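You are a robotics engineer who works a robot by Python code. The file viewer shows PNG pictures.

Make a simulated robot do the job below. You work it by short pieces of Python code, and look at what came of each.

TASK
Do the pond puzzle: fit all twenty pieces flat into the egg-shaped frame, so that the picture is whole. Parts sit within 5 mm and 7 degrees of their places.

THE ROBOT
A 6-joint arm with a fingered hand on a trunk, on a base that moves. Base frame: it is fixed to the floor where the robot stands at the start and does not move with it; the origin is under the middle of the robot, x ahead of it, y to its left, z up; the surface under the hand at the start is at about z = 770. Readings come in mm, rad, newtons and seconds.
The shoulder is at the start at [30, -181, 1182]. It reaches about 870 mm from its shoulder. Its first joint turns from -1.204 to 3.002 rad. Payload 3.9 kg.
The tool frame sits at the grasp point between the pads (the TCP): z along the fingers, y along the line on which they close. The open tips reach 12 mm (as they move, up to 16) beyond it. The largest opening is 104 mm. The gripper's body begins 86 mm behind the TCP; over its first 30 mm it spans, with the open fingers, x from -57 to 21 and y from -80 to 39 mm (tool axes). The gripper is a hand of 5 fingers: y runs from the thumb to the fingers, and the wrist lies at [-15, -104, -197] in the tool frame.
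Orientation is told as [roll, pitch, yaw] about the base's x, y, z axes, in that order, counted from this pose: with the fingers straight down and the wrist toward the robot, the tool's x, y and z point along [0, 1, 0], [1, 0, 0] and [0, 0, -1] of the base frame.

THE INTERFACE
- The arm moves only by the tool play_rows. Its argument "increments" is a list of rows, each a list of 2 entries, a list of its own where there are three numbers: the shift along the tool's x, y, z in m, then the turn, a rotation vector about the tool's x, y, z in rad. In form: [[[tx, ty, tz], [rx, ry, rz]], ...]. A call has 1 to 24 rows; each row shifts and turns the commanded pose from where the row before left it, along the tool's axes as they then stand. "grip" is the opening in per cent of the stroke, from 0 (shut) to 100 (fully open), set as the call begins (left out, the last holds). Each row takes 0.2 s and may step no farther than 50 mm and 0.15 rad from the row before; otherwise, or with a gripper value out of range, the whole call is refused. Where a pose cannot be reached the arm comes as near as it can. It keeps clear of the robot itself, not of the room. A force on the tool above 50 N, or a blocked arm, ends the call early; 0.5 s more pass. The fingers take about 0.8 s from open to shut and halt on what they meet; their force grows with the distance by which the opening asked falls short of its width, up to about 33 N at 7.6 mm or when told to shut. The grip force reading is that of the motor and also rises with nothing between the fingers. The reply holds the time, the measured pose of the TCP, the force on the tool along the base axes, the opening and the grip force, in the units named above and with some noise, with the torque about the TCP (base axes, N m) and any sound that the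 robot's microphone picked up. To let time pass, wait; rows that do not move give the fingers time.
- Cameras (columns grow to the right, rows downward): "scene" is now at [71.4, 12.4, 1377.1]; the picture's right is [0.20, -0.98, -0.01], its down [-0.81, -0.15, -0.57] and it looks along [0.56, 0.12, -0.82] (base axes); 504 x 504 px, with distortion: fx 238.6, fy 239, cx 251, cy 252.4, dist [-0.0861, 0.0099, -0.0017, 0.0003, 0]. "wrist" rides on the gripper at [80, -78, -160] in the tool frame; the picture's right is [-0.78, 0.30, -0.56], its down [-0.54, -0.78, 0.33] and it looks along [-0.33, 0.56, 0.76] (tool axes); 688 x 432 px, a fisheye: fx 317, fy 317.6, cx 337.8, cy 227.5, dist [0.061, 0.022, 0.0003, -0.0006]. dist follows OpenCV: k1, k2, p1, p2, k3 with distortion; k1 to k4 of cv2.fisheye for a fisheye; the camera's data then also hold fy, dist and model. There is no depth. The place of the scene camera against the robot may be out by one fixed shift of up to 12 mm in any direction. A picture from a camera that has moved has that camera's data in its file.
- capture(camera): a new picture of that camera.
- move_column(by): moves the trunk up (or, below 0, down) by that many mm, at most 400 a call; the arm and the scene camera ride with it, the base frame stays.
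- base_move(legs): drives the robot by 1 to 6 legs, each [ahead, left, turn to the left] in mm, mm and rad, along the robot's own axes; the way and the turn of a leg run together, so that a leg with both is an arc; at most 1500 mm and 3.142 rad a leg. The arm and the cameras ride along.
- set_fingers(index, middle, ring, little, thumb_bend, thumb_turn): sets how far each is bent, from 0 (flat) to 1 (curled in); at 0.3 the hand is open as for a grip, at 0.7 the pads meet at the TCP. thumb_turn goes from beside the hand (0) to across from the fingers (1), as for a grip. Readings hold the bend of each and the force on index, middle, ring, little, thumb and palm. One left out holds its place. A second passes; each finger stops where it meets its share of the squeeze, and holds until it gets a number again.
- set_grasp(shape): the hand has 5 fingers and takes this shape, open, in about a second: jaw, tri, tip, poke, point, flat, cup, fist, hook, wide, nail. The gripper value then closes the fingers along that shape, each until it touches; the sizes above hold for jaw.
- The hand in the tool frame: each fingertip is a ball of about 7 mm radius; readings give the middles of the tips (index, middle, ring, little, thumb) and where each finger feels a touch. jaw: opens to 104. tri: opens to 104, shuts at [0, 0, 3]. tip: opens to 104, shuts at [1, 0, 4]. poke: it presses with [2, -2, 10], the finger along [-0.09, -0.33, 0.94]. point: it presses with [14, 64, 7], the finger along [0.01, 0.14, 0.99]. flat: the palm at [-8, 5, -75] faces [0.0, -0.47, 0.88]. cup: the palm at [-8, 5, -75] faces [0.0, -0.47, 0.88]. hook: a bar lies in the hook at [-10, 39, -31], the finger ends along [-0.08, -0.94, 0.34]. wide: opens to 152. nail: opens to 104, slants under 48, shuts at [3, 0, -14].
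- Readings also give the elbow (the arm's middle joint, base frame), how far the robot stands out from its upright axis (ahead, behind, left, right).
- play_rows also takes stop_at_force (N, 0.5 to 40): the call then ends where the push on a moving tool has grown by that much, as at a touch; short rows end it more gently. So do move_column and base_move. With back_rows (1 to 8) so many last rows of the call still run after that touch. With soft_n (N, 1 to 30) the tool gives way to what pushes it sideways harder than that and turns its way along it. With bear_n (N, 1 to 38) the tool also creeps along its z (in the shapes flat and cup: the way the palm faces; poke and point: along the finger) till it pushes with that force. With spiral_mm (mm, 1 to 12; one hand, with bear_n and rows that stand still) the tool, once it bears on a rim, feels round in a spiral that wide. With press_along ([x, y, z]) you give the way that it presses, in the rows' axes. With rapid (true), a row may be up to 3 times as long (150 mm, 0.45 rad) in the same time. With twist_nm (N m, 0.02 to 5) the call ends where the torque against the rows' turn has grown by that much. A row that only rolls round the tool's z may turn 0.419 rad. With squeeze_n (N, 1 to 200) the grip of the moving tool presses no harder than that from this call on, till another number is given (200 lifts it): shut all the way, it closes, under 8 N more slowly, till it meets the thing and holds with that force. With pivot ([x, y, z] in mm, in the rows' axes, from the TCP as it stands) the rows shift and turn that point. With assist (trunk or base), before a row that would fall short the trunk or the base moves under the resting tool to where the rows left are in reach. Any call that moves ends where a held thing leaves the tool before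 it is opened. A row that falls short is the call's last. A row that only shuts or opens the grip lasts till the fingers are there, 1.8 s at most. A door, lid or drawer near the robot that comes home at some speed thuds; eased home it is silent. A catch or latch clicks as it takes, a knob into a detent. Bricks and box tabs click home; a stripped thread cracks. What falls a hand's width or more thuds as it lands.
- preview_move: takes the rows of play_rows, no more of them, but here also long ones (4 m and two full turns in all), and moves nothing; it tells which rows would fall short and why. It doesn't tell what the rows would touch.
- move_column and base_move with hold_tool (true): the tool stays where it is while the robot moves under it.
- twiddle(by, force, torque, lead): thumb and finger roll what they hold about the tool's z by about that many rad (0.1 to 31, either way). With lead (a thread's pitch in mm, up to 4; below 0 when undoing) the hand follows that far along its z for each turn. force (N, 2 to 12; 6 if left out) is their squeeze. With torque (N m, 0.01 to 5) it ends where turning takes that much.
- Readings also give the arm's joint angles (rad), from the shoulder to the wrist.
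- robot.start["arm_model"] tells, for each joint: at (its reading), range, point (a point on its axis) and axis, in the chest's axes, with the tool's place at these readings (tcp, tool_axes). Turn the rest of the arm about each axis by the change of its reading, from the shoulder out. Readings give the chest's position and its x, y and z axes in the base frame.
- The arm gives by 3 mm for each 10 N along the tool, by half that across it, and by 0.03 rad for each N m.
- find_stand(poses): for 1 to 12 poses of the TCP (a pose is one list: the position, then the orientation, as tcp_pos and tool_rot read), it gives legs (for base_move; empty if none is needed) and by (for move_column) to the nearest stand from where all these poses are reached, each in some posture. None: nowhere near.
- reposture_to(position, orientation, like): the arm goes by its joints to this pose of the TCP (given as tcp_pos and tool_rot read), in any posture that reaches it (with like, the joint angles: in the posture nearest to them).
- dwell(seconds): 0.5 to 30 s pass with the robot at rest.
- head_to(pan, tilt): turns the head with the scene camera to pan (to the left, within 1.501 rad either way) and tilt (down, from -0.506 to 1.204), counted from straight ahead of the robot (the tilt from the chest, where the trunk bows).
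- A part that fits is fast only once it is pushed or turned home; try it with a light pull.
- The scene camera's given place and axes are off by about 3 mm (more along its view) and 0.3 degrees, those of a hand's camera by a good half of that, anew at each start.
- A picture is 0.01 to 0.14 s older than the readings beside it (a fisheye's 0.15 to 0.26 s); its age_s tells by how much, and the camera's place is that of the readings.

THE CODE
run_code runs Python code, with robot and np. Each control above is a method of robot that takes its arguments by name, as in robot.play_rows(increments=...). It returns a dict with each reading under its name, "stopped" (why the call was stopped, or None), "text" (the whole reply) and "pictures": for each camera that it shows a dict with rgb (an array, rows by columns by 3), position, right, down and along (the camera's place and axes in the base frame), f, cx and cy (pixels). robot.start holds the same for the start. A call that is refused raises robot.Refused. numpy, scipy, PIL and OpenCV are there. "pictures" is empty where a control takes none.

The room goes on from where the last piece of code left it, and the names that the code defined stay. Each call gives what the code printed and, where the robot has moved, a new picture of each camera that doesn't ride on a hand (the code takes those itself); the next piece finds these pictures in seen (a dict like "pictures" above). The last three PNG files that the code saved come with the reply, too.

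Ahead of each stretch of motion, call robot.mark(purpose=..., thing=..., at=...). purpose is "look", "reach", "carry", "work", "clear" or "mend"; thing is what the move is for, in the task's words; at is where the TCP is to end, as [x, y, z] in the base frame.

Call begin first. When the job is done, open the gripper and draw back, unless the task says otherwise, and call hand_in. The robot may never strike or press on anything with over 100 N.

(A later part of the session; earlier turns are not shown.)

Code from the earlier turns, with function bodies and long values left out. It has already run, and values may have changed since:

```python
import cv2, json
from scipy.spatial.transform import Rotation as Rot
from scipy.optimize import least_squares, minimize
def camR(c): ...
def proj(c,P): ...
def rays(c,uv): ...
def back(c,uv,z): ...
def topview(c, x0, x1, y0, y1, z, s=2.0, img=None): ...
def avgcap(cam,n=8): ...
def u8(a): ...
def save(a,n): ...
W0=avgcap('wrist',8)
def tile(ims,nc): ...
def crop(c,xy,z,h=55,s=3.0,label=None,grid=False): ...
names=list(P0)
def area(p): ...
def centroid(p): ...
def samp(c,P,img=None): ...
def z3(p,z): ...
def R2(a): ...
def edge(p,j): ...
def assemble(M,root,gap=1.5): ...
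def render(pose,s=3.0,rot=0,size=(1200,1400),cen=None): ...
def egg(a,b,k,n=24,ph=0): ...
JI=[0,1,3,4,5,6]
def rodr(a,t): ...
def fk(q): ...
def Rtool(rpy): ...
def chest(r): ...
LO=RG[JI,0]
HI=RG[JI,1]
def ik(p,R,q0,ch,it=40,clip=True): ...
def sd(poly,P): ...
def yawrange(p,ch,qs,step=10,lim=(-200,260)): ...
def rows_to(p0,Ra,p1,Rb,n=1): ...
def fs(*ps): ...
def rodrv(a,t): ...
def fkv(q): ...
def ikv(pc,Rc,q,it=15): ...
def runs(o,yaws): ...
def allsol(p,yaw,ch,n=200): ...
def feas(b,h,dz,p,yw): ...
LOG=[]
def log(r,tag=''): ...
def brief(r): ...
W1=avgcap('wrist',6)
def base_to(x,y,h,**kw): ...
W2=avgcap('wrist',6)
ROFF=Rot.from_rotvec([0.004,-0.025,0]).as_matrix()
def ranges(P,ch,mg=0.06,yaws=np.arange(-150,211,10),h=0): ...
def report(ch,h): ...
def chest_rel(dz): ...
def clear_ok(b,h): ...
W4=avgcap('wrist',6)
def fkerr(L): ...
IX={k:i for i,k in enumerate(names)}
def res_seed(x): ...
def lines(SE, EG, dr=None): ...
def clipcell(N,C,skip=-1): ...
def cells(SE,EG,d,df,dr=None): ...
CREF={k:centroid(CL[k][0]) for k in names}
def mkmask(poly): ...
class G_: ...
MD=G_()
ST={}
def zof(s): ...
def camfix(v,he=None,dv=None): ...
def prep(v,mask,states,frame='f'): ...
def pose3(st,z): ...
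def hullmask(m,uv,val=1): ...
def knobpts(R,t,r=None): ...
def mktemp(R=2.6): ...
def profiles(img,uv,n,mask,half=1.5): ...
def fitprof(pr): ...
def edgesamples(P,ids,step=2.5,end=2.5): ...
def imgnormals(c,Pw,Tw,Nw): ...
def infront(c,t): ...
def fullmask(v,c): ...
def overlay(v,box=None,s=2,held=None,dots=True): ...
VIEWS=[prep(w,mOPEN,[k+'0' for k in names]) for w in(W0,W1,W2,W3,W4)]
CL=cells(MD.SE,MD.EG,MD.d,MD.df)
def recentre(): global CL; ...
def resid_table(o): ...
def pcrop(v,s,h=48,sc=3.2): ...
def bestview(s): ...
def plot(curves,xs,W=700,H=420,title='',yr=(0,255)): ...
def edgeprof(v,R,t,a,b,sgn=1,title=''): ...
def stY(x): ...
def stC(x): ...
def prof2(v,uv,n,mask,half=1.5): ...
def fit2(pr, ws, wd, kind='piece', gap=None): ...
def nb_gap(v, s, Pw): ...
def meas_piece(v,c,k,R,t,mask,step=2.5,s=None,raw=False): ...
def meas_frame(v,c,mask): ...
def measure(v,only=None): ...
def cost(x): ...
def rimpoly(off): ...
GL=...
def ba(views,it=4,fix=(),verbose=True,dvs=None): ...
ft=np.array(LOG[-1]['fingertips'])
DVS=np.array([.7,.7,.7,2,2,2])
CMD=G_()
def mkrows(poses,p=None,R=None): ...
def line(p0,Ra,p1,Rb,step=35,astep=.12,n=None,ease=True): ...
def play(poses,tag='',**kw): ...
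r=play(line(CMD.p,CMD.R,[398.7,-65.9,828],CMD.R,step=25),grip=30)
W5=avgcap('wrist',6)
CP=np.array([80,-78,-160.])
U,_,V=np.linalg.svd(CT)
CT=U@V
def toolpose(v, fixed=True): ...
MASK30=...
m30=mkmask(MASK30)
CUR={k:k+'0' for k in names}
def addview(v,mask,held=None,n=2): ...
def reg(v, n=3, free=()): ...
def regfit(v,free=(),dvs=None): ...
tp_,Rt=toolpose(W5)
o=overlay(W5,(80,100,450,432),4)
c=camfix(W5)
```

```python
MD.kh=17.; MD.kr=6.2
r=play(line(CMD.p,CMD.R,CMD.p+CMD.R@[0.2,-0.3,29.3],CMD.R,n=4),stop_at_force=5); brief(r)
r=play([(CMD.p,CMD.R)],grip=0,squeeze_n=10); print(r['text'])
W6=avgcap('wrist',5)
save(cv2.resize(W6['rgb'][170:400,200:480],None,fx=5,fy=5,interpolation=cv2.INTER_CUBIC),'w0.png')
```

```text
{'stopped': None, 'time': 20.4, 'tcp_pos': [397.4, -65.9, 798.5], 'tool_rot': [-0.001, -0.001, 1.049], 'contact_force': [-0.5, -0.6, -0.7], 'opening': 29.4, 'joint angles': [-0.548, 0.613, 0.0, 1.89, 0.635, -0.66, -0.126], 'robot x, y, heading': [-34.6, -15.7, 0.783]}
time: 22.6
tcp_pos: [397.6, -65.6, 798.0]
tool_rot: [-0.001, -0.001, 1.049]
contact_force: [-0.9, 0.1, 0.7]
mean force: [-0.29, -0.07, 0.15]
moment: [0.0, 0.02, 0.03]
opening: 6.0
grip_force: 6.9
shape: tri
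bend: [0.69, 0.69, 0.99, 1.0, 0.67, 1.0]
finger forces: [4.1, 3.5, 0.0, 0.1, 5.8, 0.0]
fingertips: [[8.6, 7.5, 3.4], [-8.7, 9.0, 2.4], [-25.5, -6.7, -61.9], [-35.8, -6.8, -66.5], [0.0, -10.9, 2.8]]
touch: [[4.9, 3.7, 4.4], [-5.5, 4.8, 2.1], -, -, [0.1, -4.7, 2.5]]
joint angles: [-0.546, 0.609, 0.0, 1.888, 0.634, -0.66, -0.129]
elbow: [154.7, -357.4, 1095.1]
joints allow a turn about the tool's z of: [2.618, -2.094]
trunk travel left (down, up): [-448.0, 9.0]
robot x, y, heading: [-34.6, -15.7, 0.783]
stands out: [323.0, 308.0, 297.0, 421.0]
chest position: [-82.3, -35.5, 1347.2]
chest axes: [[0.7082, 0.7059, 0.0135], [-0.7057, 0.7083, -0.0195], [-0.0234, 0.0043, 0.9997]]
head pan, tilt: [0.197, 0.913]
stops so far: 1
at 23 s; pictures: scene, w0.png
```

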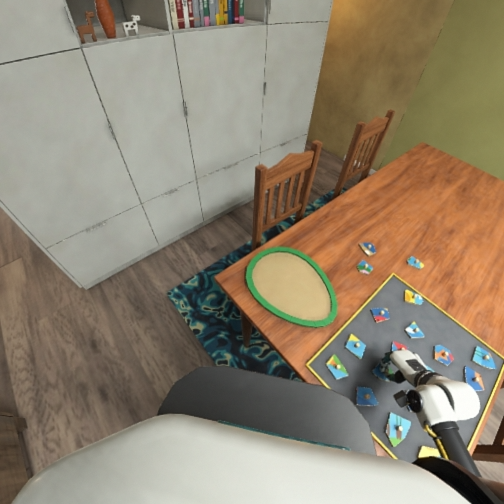

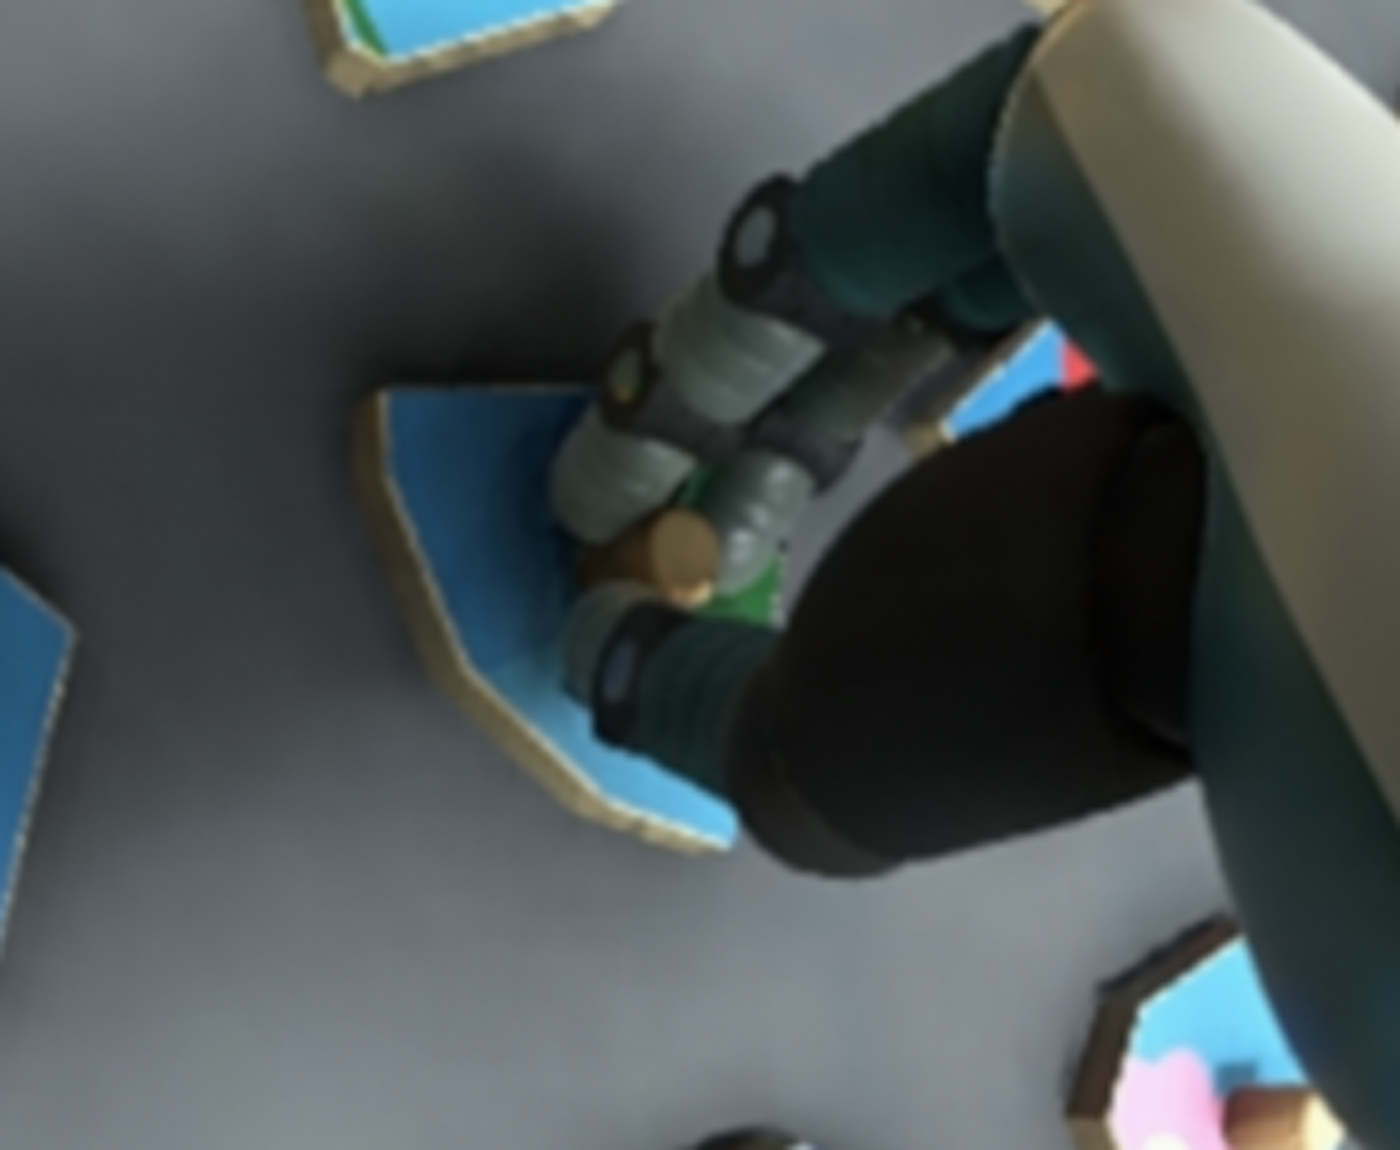

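```python
_z=np.array([(545,480),(560,440),(595,400),(605,350),(640,318),(660,310),(715,265),(725,210),(780,170),(805,175),(1030,20)])/5+[200,170]
_y=np.array([(1195,780),(950,855),(850,885),(770,860),(725,800),(640,755),(595,745),(590,705),(560,690),(555,650),(565,600),(572,560),(552,530)])/5+[200,170]
MASKG=np.r_[_z,np.array([(890,326),(960,378),(1170,548),(1376,578),(1376,864),(975,864),(975,817),(928,807),(878,732)])/2,_y]
mG=mkmask(MASKG)
HD=G_()
def campose(v):
    c=camfix(v); return c['position'],camR(c)
def heldworld(v):
    p,R=campose(v); return R.T@HD.R,p+R.T@HD.t
def fitheld(v,planar=False,n=3,sig=(1.5,1.5,.15,.012,.012,.08)):
    # HD.R,HD.t: piece in camera axes; prior is the pose measured on the mat
    k=HD.k; N,C,_,_=lines(MD.SE,MD.EG,MD.dr); i=IX[k]; C=C[i]-np.r_[np.full(20,MD.d),np.full(24,MD.df)]; N=N[i]
    c=camfix(v); c0=dict(v); c0['right'],c0['down'],c0['along']=np.eye(3); sig=np.array(sig,float)
    if planar: sig=np.array([5,5,1e-3,1e-5,1e-5,.3])
    piv=np.array([0,0,10.]); x=np.zeros(6)
    def ap(x):
        dR=cv2.Rodrigues(x[3:].copy())[0]; return HD.R0@dR,HD.t0+HD.R0@(x[:3]+piv-dR@piv)
    for it in range(n):
        R,t=heldworld(v); m=meas_piece(v,c,k,R,t,v['mask'],step=1.8); ray=rays(c0,m['uv'])
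        def res(x):
            R,t=ap(x); o=-R.T@t; d=ray@R; q=o[:2]+d[:,:2]*(-o[2]/d[:,2])[:,None]+CREF[k]
            a=((q*N[m['li']]).sum(1)-C[m['li']])*m['w']
            return np.r_[np.sign(a)*np.sqrt(np.log1p((a/2)**2)),x/sig]
        s=least_squares(res,x,x_scale=sig); x=s.x; HD.R,HD.t=ap(x)
    v['hm']=m; v['held']=(k,*heldworld(v)); HD.x=x; HD.sd=np.sqrt(np.diag(np.linalg.inv(s.jac.T@s.jac)))
    HD.rms=np.median(np.abs(m['t0'])); HD.n=len(ray)
    return x
def grasped(v,k):
    s=CUR[k]; CUR[k]=None; R,t=pose3(ST[s],zof(s))
    addview(v,mG,(k,R,t)); v['dv']=VIEWS[-2]['dv'].copy(); reg(v)
    p,Rc=campose(v); HD.k=k; HD.R=HD.R0=Rc@R; HD.t=HD.t0=Rc@(t-p)
    x=fitheld(v,True,5); HD.R0,HD.t0=HD.R,HD.t
    tp_,Rt=toolpose(v); print('moved by the grasp',x[:2].round(2),np.degrees(x[5]).round(1),'deg; sd',HD.sd[[0,1,5]].round(3),'n',HD.n,'rms',HD.rms.round(2),'in tool',(Rt.T@(heldworld(v)[1]-tp_)).round(1))
grasped(W6,'N'); print(W6['dv'],{s:len(r['uv']) for s,r in W6['m'].items()})
save(overlay(W6,(60,60,450,400),3.8),'w0.png')
DFP=[0,.25]
o=ba(VIEWS,3); recentre()
```

```text
moved by the grasp [-2.38 -0.23] -1.5 deg; sd [0.041 0.075 0.003] n 49 rms 0.08 in tool [-0.1  2.8 13.3]
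[ 0.334 -0.089  0.941  2.519 -0.622 -1.419] {'A0': 15, 'B0': 13, 'C0': 13, 'D0': 13, 'F0': 25, 'K0': 34, 'M0': 70, 'O0': 27, 'Q0': 69, 'R0': 64, '#0': 52, '#1': 74}
n 5111 med px 0.091 med mm 0.118 out 0.03
  EG [164.577 118.126   0.198]+-[0.28 0.2  0.  ]; d [0.26]+-[0.05]; df [0.066]+-[0.17]; zr [786.486]+-[1.95]; wr [21.421]+-[0.21]; zt [785.934]+-[1.95]; zb [780.118]+-[1.96]; zp [781.]+-[10.]; he [-0.656  0.303  0.427  0.553 -3.138 -1.196]+-[1.2  0.9  1.5  1.31 1.08 1.62]; fr [362.233 328.583  -1.458]+-[1.05 0.93 0.  ]
at 23 s; pictures: w0.png
```

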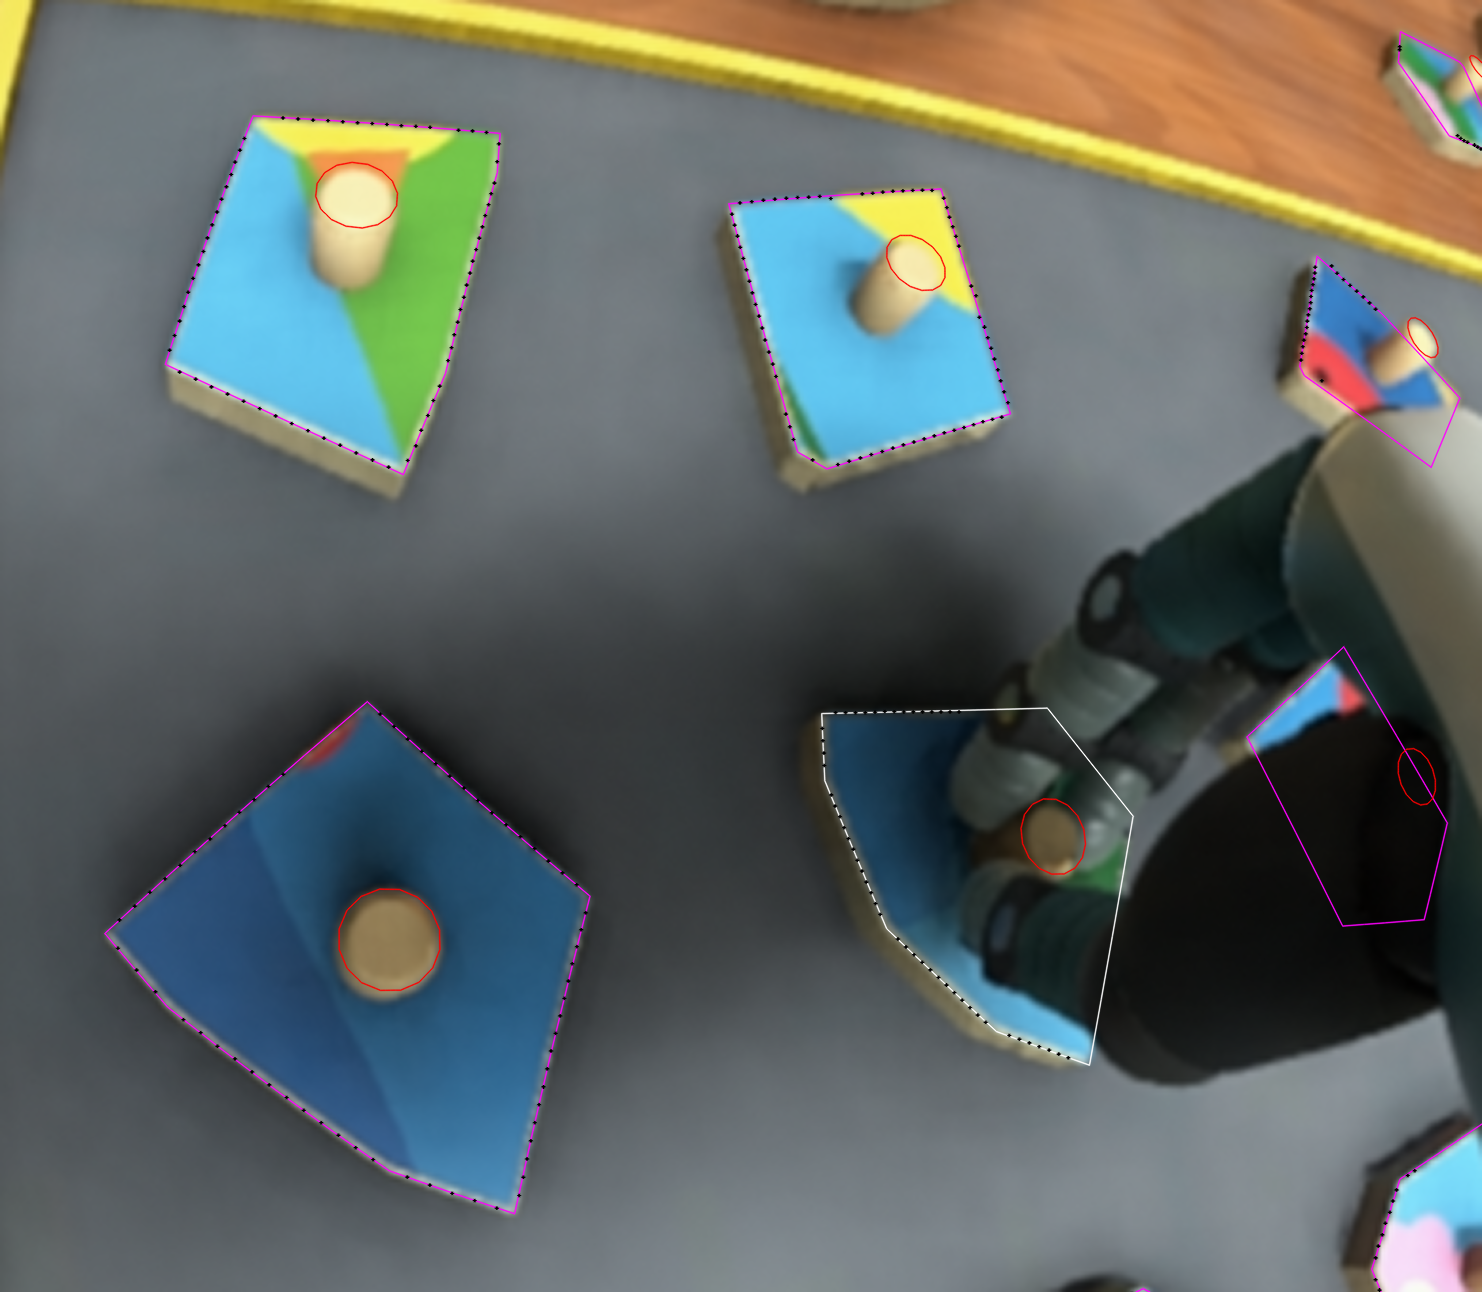

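```python
def home(k): return np.r_[MD.fr[:2]+R2(MD.fr[2])@CREF[k],MD.fr[2]]
def wrap(a): return (a+np.pi)%(2*np.pi)-np.pi
def yawof(R): return np.arctan2(R[1,1],R[0,1])
def intool():
    # piece pose in the (nominal) tool frame
    Rc=cv2.Rodrigues(MD.he[3:]*1e-3)[0]@CT; pc=CP+CT.T@MD.he[:3]
    return Rc.T@HD.R,pc+Rc.T@HD.t
def toolfor(st,z):
    Rp,tp_=intool(); R,t=pose3(st,z); Rt=R@Rp.T; return t-Rt@tp_,Rt
def sstep(x): x=np.clip(x,0,1); return x*x*(3-2*x)
def arc(p0,Ra,p1,Rb,zc,dyaw=None,up=20,dn=20,bulge=0,ys=(0,1),step=42,astep=.135):
    # rise by >=up before leaving, come down the last dn straight; yaw turns by dyaw
    p0=np.array(p0,float);p1=np.array(p1,float)
    dyaw=wrap(yawof(Rb)-yawof(Ra)) if dyaw is None else dyaw
    Rz=lambda a:Rot.from_rotvec([0,0,a]).as_matrix(); rem=Rot.from_matrix((Rz(dyaw)@Ra).T@Rb).as_rotvec()
    d=p1[:2]-p0[:2]; L=np.linalg.norm(d); nn=np.array([-d[1],d[0]])/max(L,1e-6)
    u=np.linspace(0,1,200)
    z=np.where(u<.5,zc-(zc-min(p0[2]+up,zc))*np.clip(1-u*max(L,60)/30,0,1)**2,zc-(zc-min(p1[2]+dn,zc))*np.clip(1-(1-u)*max(L,60)/30,0,1)**2)
    P=np.c_[p0[:2]+u[:,None]*d+(bulge*np.sin(np.pi*u))[:,None]*nn,z]; w=np.clip((u-ys[0])/(ys[1]-ys[0]),0,1)
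    P=np.r_[[p0],P,[p1]]; w=np.r_[0,w,1]
    dp=np.diff(P,axis=0); cost=np.maximum(np.hypot(np.linalg.norm(dp[:,:2],axis=1)/step,dp[:,2]/16),np.abs(np.diff(w)*dyaw)/astep)
    uu=np.r_[0,(u[1:]+u[:-1])/2,1]; slow=1+.8*np.exp(-uu*L/25)+1.2*np.exp(-(1-uu)*L/25)
    c=np.r_[0,np.cumsum(cost*slow+1e-9)]; n=int(np.ceil(c[-1])); s=np.arange(1,n+1)/n*c[-1]
    Ps=np.stack([np.interp(s,c,P[:,i]) for i in range(3)],1); ws=np.interp(s,c,w)
    return [(p,Rz(dyaw*a)@Ra@Rot.from_rotvec(rem*a).as_matrix()) for p,a in zip(Ps,ws)]
TOFF=np.array([-29,-2,1.])
def ikpath(poses,q=None,ch=None):
    ch=chest(LOG[-1]) if ch is None else ch; q=np.array(LOG[-1]['joint angles'])[JI] if q is None else q
    c2=(ch[0]+ch[1]@TOFF,ch[1]@ROFF); Q=[];E=[]
    for p,R in poses:
        q,e=ik(p,R,q,c2,it=25,clip=False); Q.append(q);E.append(e)
    Q=np.array(Q); mg=np.minimum(Q-LO,HI-Q).min(1); mg[np.array(E)>1e-3]=-9
    return Q,mg
def preview(poses):
    idx=np.unique(np.round(np.linspace(0,len(poses)-1,min(24,len(poses)))).astype(int))
    r=robot.preview_move(increments=mkrows([poses[i] for i in idx])); return r.get('would fall short')
def playlong(poses,tag='',**kw):
    n=int(np.ceil(len(poses)/24)); b=np.linspace(0,len(poses),n+1).astype(int)
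    for i in range(n):
        r=play(poses[b[i]:b[i+1]],tag,**kw)
        if r['stopped']: break
    return r
h=home('N'); ax=R2(MD.fr[2])@[1,0]
p1,Rb=toolfor(h-np.r_[ax*3,0],799)
path=arc(CMD.p,CMD.R,p1,Rb,842,up=25,dn=12); Q,mg=ikpath(path); print(len(path),mg.round(2),Q[-1],np.degrees(yawof(Rb)),preview(path))
robot.mark(purpose='carry',thing='puzzle piece with the lily pad',at=[float(x) for x in p1-[0,0,11]])
r=playlong(path,'carry'); brief(r); print(r['finger forces'],r['fingertips'])
W7=avgcap('wrist',5)
addview(W7,mG); W7['held']=('N',*heldworld(W7)); reg(W7,4); print(W7['dv'],fitheld(W7),HD.sd,HD.n,HD.rms)
R,t=heldworld(W7); print(t,Rot.from_matrix(R).as_euler('xyz'),h)
save(overlay(W7,(60,60,450,400),3.8),'w0.png'); save(overlay(W7),'w1.png')
```

```text
17 [0.59 0.57 0.55 0.53 0.5  0.52 0.55 0.59 0.65 0.66 0.56 0.49 0.44 0.43 0.43 0.45 0.47] [ 0.321  0.085  1.322  0.734 -1.542 -1.39 ] 124.4437042813865 None
{'stopped': None, 'time': 26.4, 'tcp_pos': [379.1, 190.0, 811.7], 'tool_rot': [-0.002, 0.003, 2.17], 'contact_force': [0.0, 0.7, -0.2], 'opening': 4.2, 'joint angles': [0.305, 0.08, 0.0, 1.346, 0.73, -1.543, -1.382], 'robot x, y, heading': [-34.6, -15.7, 0.783]}
[4.6, 6.9, 0.0, 0.0, 8.3, 0.0] [[9.3, 5.9, 3.4], [-10.3, 9.5, 3.9], [-25.3, -5.0, -66.3], [-37.1, -6.0, -71.5], [-1.7, -9.8, 1.8]]
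[ 1.632  1.222 -0.662  2.637 -0.576  0.12 ] [-1.     0.592 -0.033  0.011 -0.015 -0.139] [0.09  0.124 0.145 0.01  0.01  0.007] 50 0.08765839942916828
[380.06  192.723 800.024] [ 0.016 -0.016 -1.6  ] [380.336 190.332  -1.458]
at 26 s; pictures: scene, w0.png, w1.png
```

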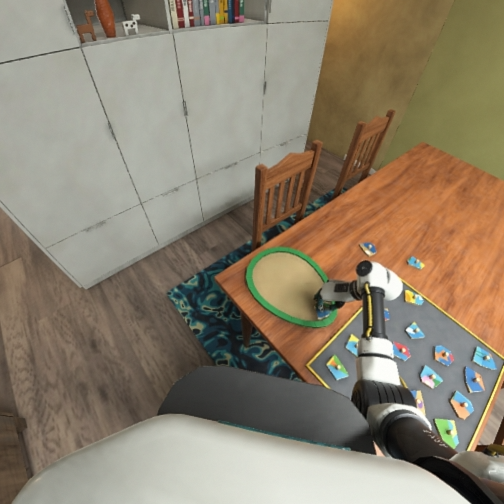

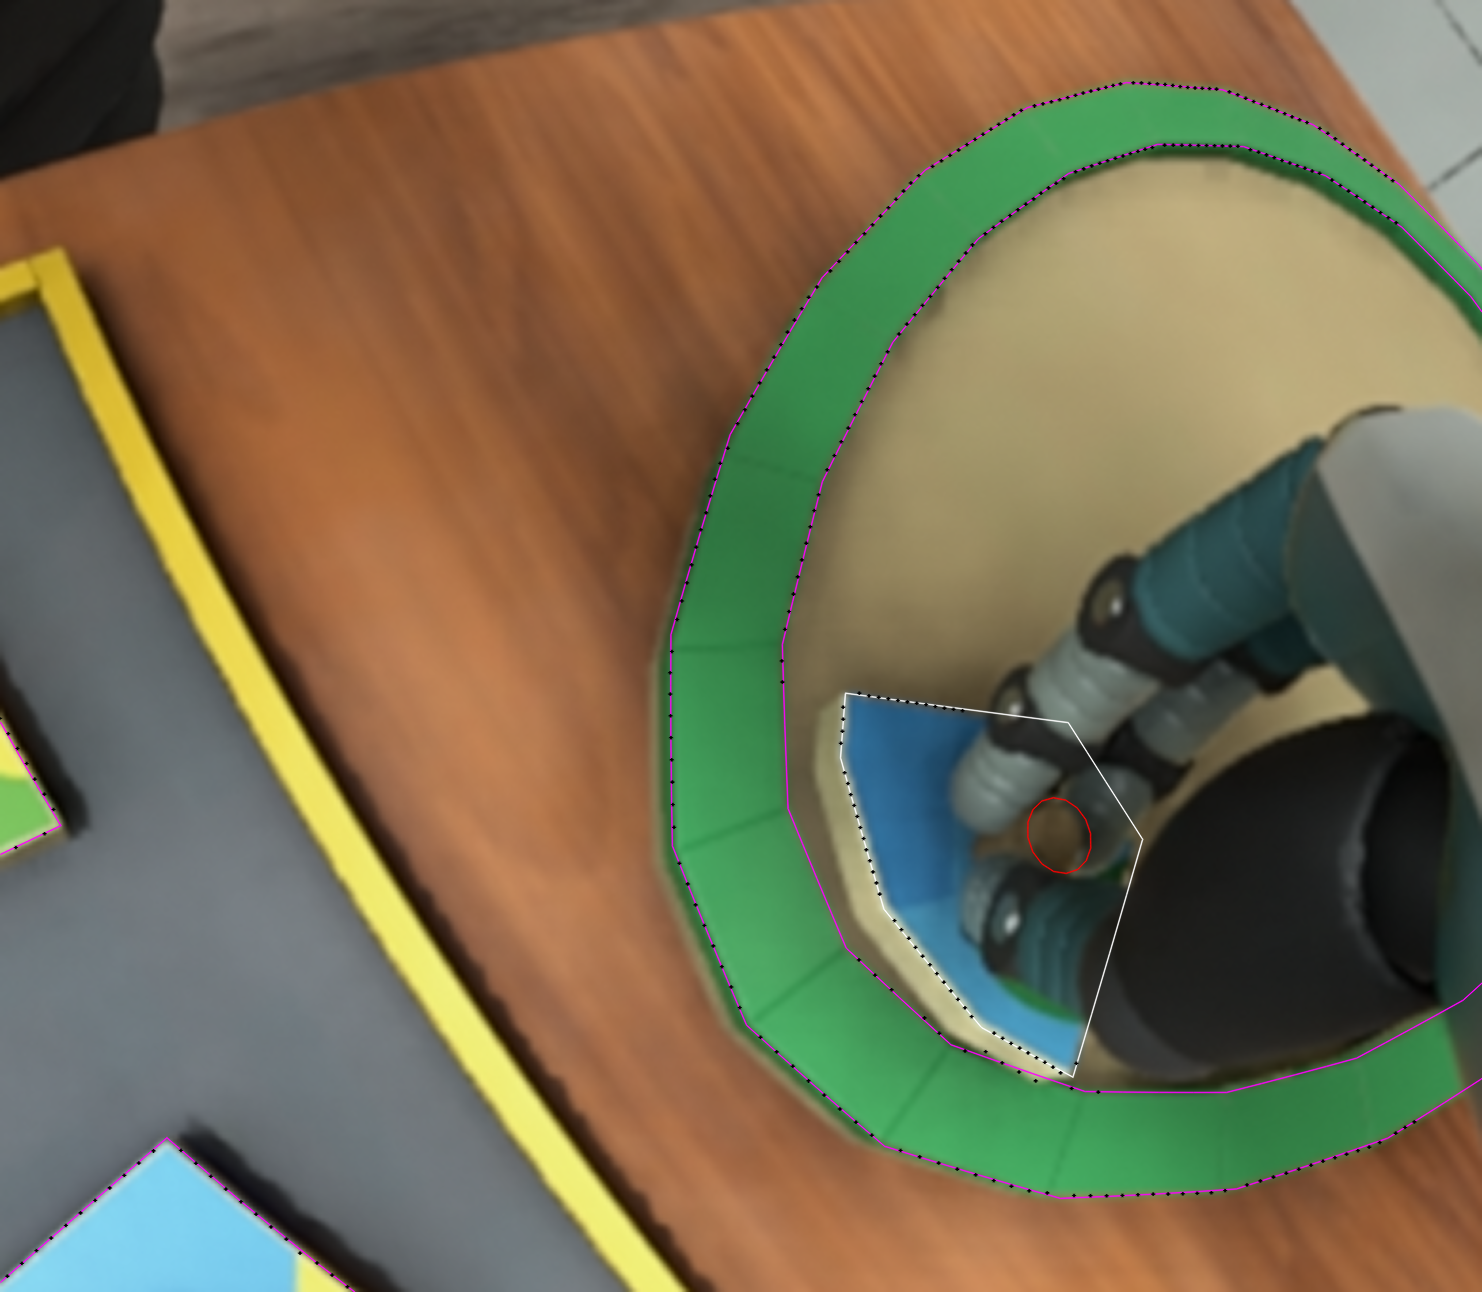

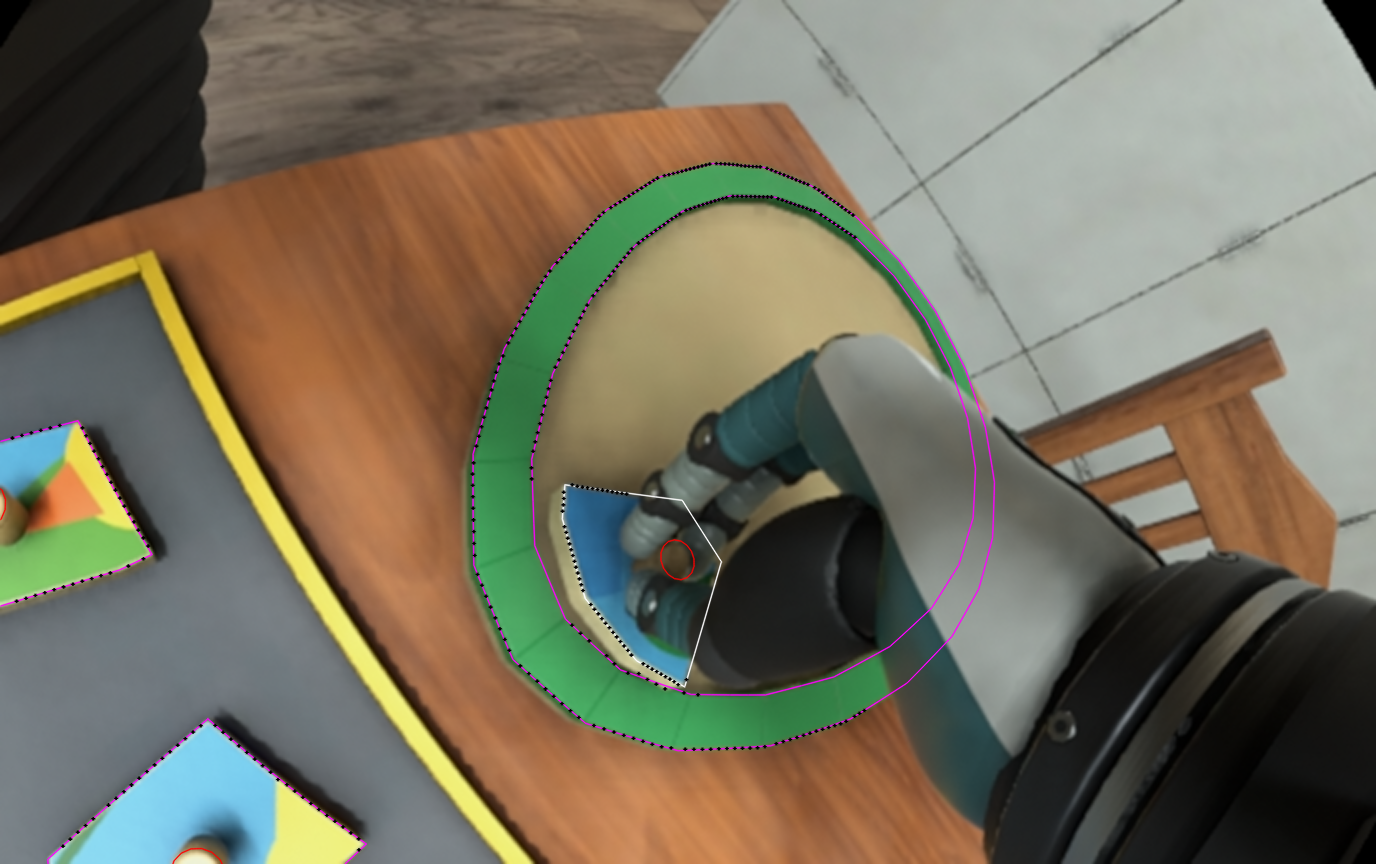

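```python
Ra,ta=HD.R.copy(),HD.t.copy()
W8=avgcap('wrist',5)
addview(W8,mG); W8['dv']=W7['dv'].copy(); W8['held']=('N',*heldworld(W8)); reg(W8,2); print(W8['dv'],fitheld(W8,sig=(2,2,1,.05,.05,.2)),HD.sd,HD.n,HD.rms)
print(W8['position']-W7['position'],np.abs(W8['rgb']-W7['rgb'])[240:350,270:380].mean(),np.abs(W8['rgb']-W7['rgb'])[100:200,100:200].mean())
VIEWS.remove(W7) if False else None
VIEWS[:]=[v for v in VIEWS if v is not W7]
for i in range(2):
    for v in VIEWS: measure(v)
    o=ba(VIEWS,3,verbose=i>0); recentre()
R,t=pose3(MD.fr,MD.zr); ims=[]
for v,off,j in((W8,0,20),(W8,MD.wr,20),(W8,0,21),(W8,MD.wr,23),(W8,0,12),(W8,MD.wr,12),(W8,0,17),(W8,MD.wr,17)):
    P,ids=rimpoly(off); a,b=edge(P,ids.index(j)); ims.append(edgeprof(v,R,t,a,b,1 if off else -1,'rim %.0f %d'%(off,j)))
for v,s in((W6,'R0'),):
    P,ids=CL[s[0]]; P=P-CREF[s[0]]; R,t=pose3(ST[s],zof(s))
    for j in range(len(P)):
        a,b=edge(P,j)
        if np.linalg.norm(a-b)>30: ims.append(edgeprof(v,R,t,a,b,1,s+' %d'%ids[j]))
save(tile(ims,3),'a1.png')
save(cv2.resize(W8['rgb'][170:400,200:480],None,fx=5,fy=5,interpolation=cv2.INTER_CUBIC),'w0.png')
```

```text
[ 1.667  1.197 -0.677  2.712 -0.529  0.162] [-1.219  0.287 -0.38   0.035 -0.038 -0.157] [0.236 0.176 0.437 0.019 0.018 0.013] 50 0.0547145726784879
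[0. 0. 0.] 2.6736968 3.1244333
n 5427 med px 0.091 med mm 0.115 out 0.029
  EG [164.516 118.078   0.198]+-[0.26 0.18 0.  ]; d [0.249]+-[0.05]; df [0.063]+-[0.16]; zr [786.421]+-[1.93]; wr [21.407]+-[0.21]; zt [785.78]+-[1.93]; zb [779.868]+-[1.95]; zp [781.]+-[10.]; he [-0.757  1.127 -0.012  0.378 -2.584 -0.374]+-[1.13 0.76 1.46 1.22 1.   1.49]; fr [361.163 327.691  -1.457]+-[0.77 0.67 0.  ]
at 26 s; pictures: a1.png, w0.png
```

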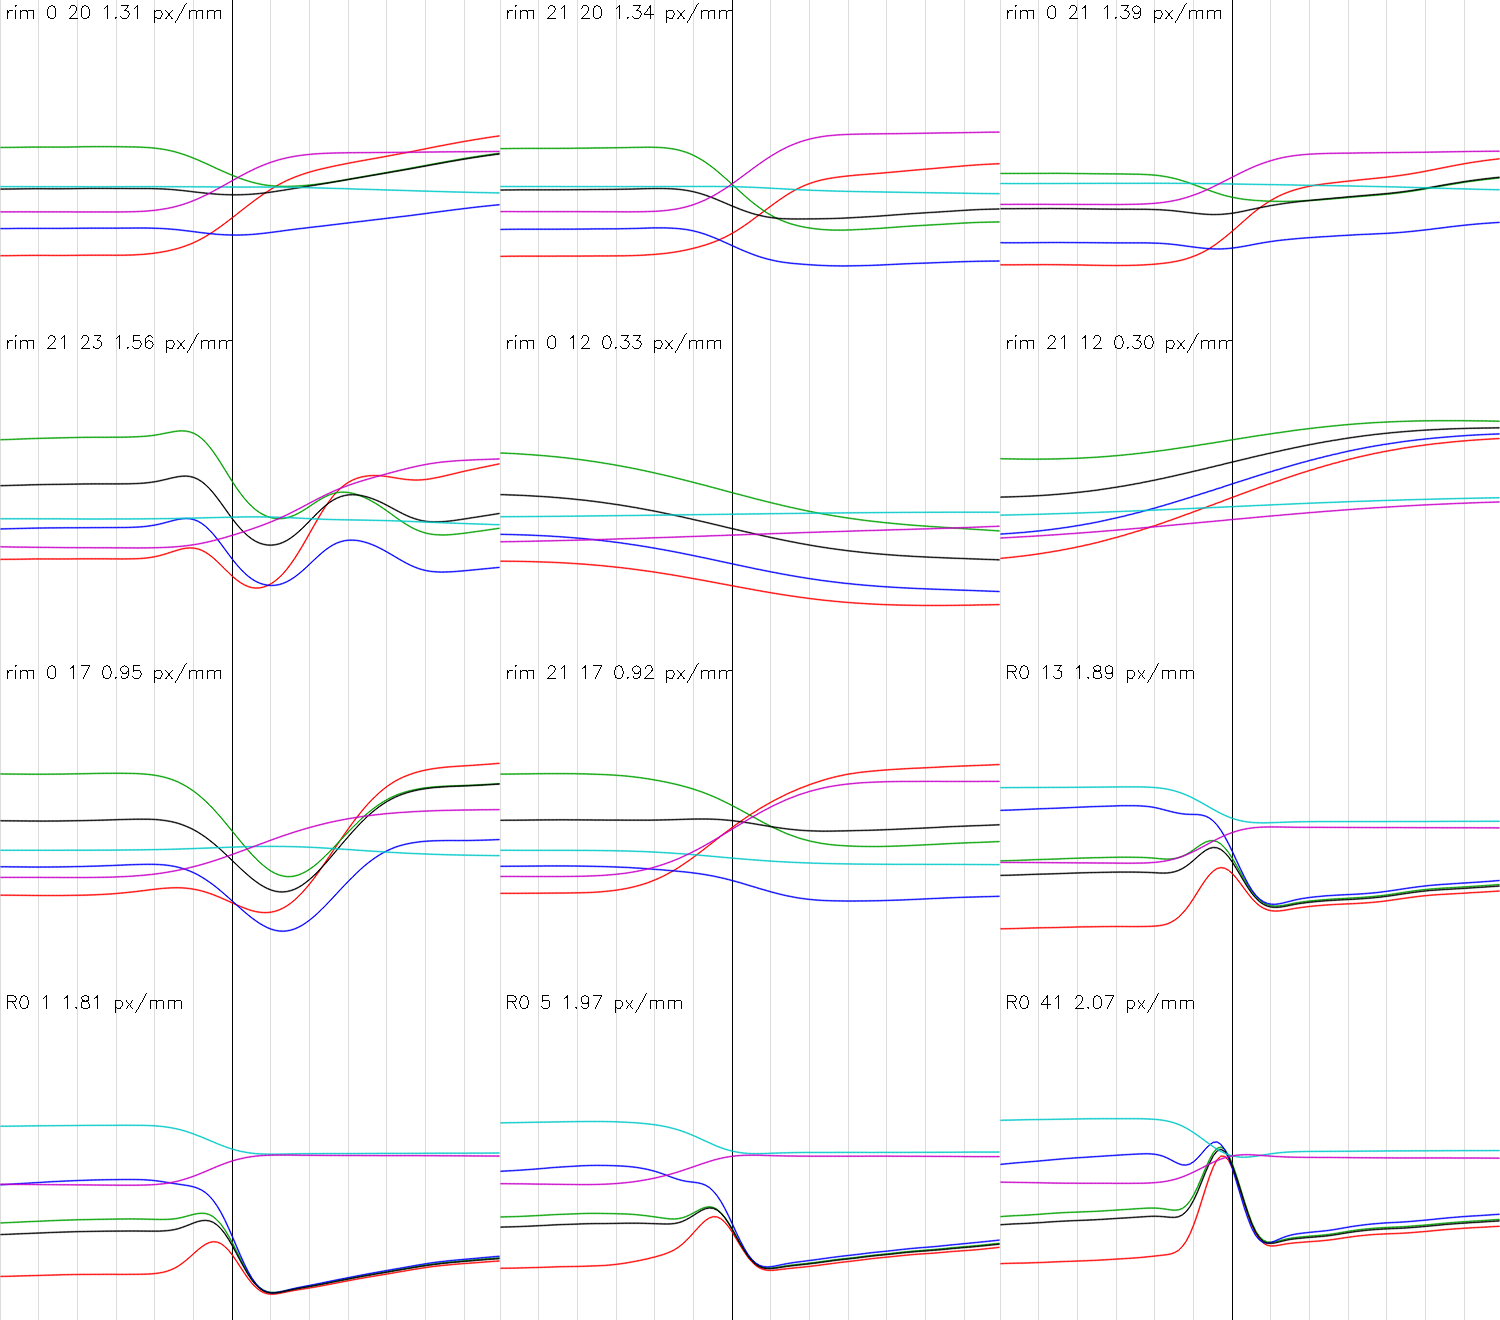

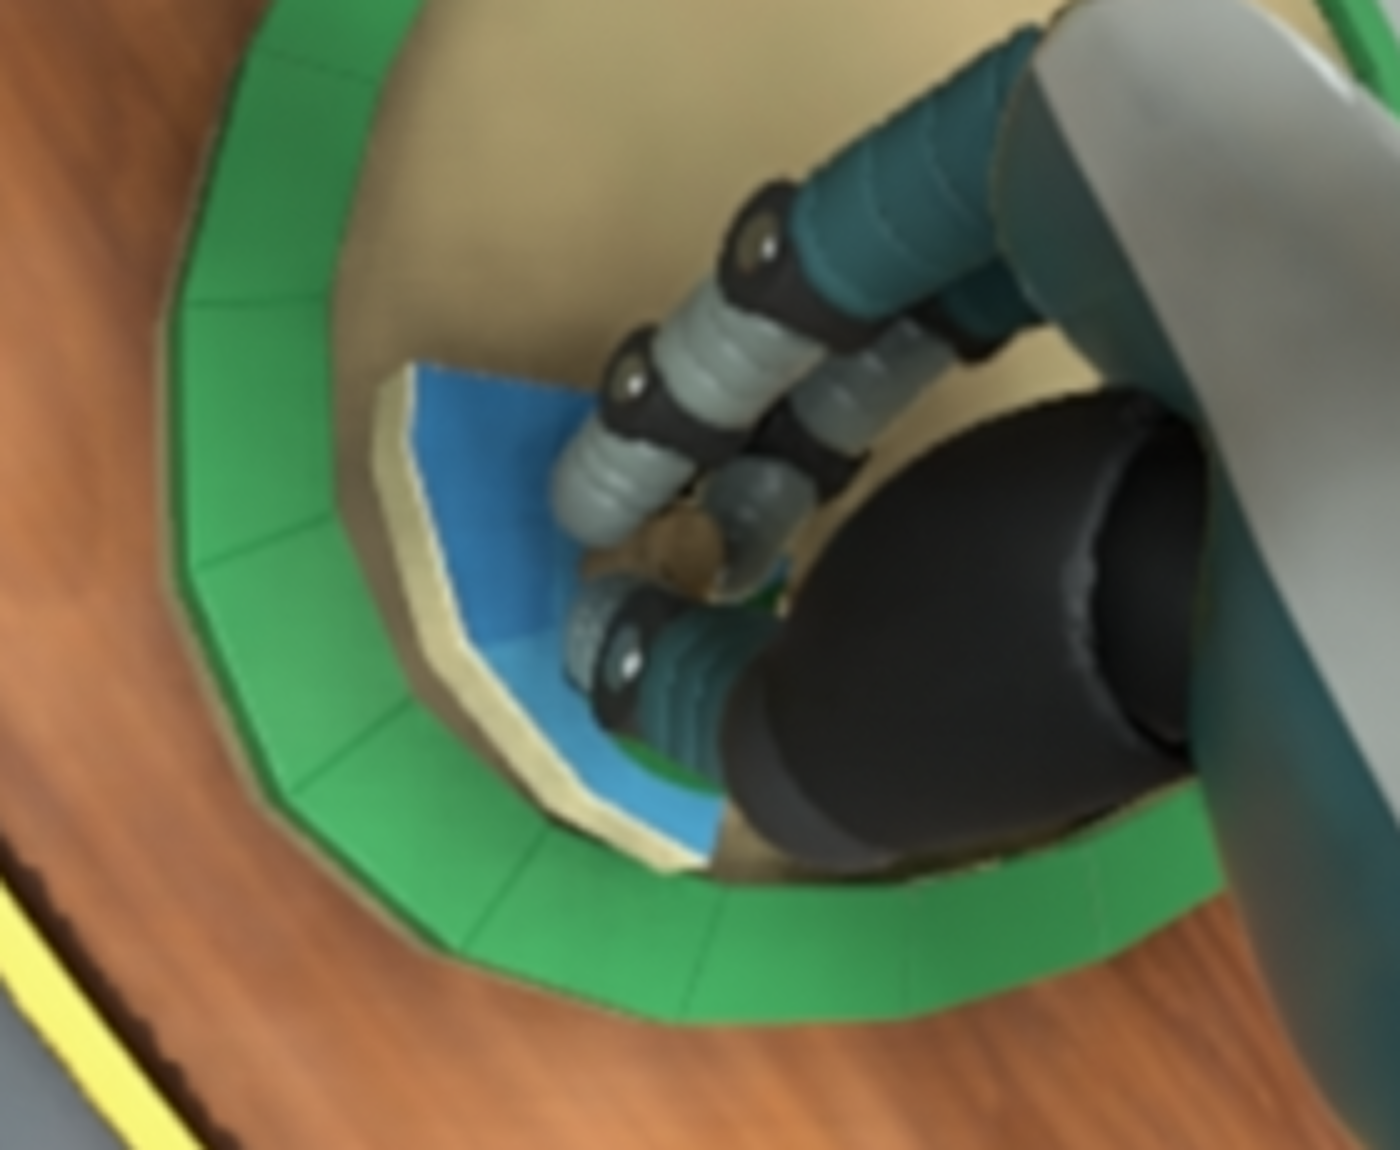

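```python
# bottom edge of near sides against the tray floor: width versus viewing slope
X=[];Yw=[]
for v in(W4,W5,W6,W8,W0,W1):
    c=camfix(v); m=fullmask(v,c)
    for s in v['m']:
        if s[0] in '#ABC': continue
        R,t=pose3(ST[s],zof(s)); P,ids=CL[s[0]]; P=P-CREF[s[0]]
        for j in range(len(P)):
            a,b=edge(P,j); L=np.linalg.norm(b-a)
            if L<20 or (v['m'][s]['li']==ids[j]).sum()<0.25*L: continue
            tg=(b-a)/L; n=np.array([tg[1],-tg[0]]); mid=R@np.r_[(a+b)/2,0]+t; nw=R@np.r_[n,0]; dd=c['position']-mid; slope=dd@nw/dd[2]
            xs=np.arange(-1,14,.05); Pp=z3((a+(b-a)*np.linspace(.3,.7,30)[:,None])[:,None]+n*xs[None,:,None],0)@R.T+t
            uv=proj(c,Pp).astype(np.float32); sc=np.linalg.norm(uv[15,-1]-uv[15,0])/15
            if slope*7*sc<2.5 or slope>1.3: continue
            pr=cv2.remap(v['rgb'],uv[...,0],uv[...,1],cv2.INTER_CUBIC).mean(0)[:,0]; g=-np.gradient(pr); g[xs<max(slope*4,1.6/sc)]=0
            if g.max()/sc*20>12: X.append(slope); Yw.append(xs[g.argmax()])
X=np.array(X);Yw=np.array(Yw); o_=np.argsort(X); print(np.c_[X,Yw][o_].round(2).T); print(np.polyfit(X,Yw,1))
# rim wall
X=[];Yw=[]
for v in(W8,W2,W1):
    c=camfix(v); R,t=pose3(MD.fr,MD.zr); P,ids=rimpoly(0)
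    for j in range(24):
        a,b=edge(P,j); L=np.linalg.norm(b-a)
        if (v['m']['#0']['li']==ids[j]).sum()<6: continue
        tg=(b-a)/L; n=-np.array([tg[1],-tg[0]]); mid=R@np.r_[(a+b)/2,0]+t; dd=c['position']-mid; slope=dd@(R@np.r_[n,0])/dd[2]
        xs=np.arange(-1,20,.05); uv=proj(c,z3((a+(b-a)*np.linspace(.3,.7,30)[:,None])[:,None]+n*xs[None,:,None],0)@R.T+t).astype(np.float32); sc=np.linalg.norm(uv[15,-1]-uv[15,0])/21
        if slope*5*sc<1.8: continue
        pr=cv2.remap(v['rgb'],uv[...,0],uv[...,1],cv2.INTER_CUBIC).mean(0)[:,0]; X.append(slope); Yw.append(xs[np.gradient(pr).argmax()])
X=np.array(X);Yw=np.array(Yw); o_=np.argsort(X); print(np.c_[X,Yw][o_].round(2).T); print(np.polyfit(X,Yw,1))
```

```text
[[0.32 0.32 0.32 0.36 0.41 0.43 0.5  0.52 0.58 0.62 0.66 0.69 0.92 1.09]
 [2.8  1.3  3.05 3.15 1.65 3.85 4.4  2.25 6.1  2.65 2.65 2.75 8.85 4.4 ]]
[4.84 0.89]
[[ 0.4   0.59  0.6   0.61  0.73  0.75  0.75  0.81  0.85  0.86  0.91  0.91  0.99  1.11  1.14  1.18  1.62]
 [ 2.55  3.65  3.55  3.45  4.3   4.45  4.5   5.25  4.95  4.75  5.45  5.35  6.2   6.5   7.7   8.25 10.3 ]]
[ 6.792 -0.555]
at 26 s; pictures: none, as the robot has not moved
```

```python
MD.hr=6.; MD.th=9.8
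ims=[]
for v in (W6,W5):
    c=camfix(v); R,t=pose3(MD.fr,MD.zr); P,ids=rimpoly(MD.wr)
    for j in(22,23,0):
        a,b=edge(P,ids.index(j)); zs=np.arange(-4,22,.1); Pp=z3((a+(b-a)*np.linspace(.3,.7,30)[:,None]),0)[:,None]-np.array([0,0,1.])*zs[None,:,None]
        uv=proj(c,Pp@R.T+t).astype(np.float32); pr=cv2.remap(v['rgb'],uv[...,0],uv[...,1],cv2.INTER_CUBIC).mean(0)
        ims.append(plot([(pr[:,0],(255,0,0)),(pr[:,1],(0,160,0)),(pr[:,2],(0,0,255))],zs,W=500,H=300,title='frame wall depth'))
def wallplot(v,k,R,t,j):
    c=camfix(v); P=CL[k][0]-CREF[k]; a,b=edge(P,j); zs=np.arange(-4,22,.1); Pp=z3((a+(b-a)*np.linspace(.3,.7,30)[:,None]),0)[:,None]-np.array([0,0,1.])*zs[None,:,None]
    uv=proj(c,Pp@R.T+t).astype(np.float32); pr=cv2.remap(v['rgb'],uv[...,0],uv[...,1],cv2.INTER_CUBIC).mean(0)
    return plot([(pr[:,0],(255,0,0)),(pr[:,1],(0,160,0)),(pr[:,2],(0,0,255))],zs,W=500,H=300,title=k+' wall %d'%j)
ims.append(wallplot(W6,'Q',*pose3(ST['Q0'],MD.zt),CL['Q'][1].index(IX['K'])))
ims.append(wallplot(W6,'M',*pose3(ST['M0'],MD.zt),CL['M'][1].index(IX['L'])))
ims.append(wallplot(W0,'B',*pose3(ST['B0'],MD.zb),CL['B'][1].index(IX['K'])))
for j in(43,20,21): ims.append(wallplot(W8,'N',*heldworld(W8),CL['N'][1].index(j)))
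save(tile(ims,3),'a1.png')
for i in range(2):
    for v in VIEWS: measure(v)
    o=ba(VIEWS,3,verbose=i>0); recentre()
```

```text
n 5393 med px 0.087 med mm 0.11 out 0.023
  EG [164.678 118.203   0.198]+-[0.26 0.18 0.  ]; d [0.267]+-[0.05]; df [0.102]+-[0.17]; zr [786.413]+-[1.93]; wr [21.24]+-[0.21]; zt [785.779]+-[1.93]; zb [779.714]+-[1.95]; zp [781.]+-[10.]; he [-0.828  1.119 -0.047  0.516 -2.771 -0.419]+-[1.13 0.76 1.47 1.22 1.   1.49]; fr [361.195 327.808  -1.458]+-[0.76 0.67 0.  ]
at 26 s; pictures: a1.png
```

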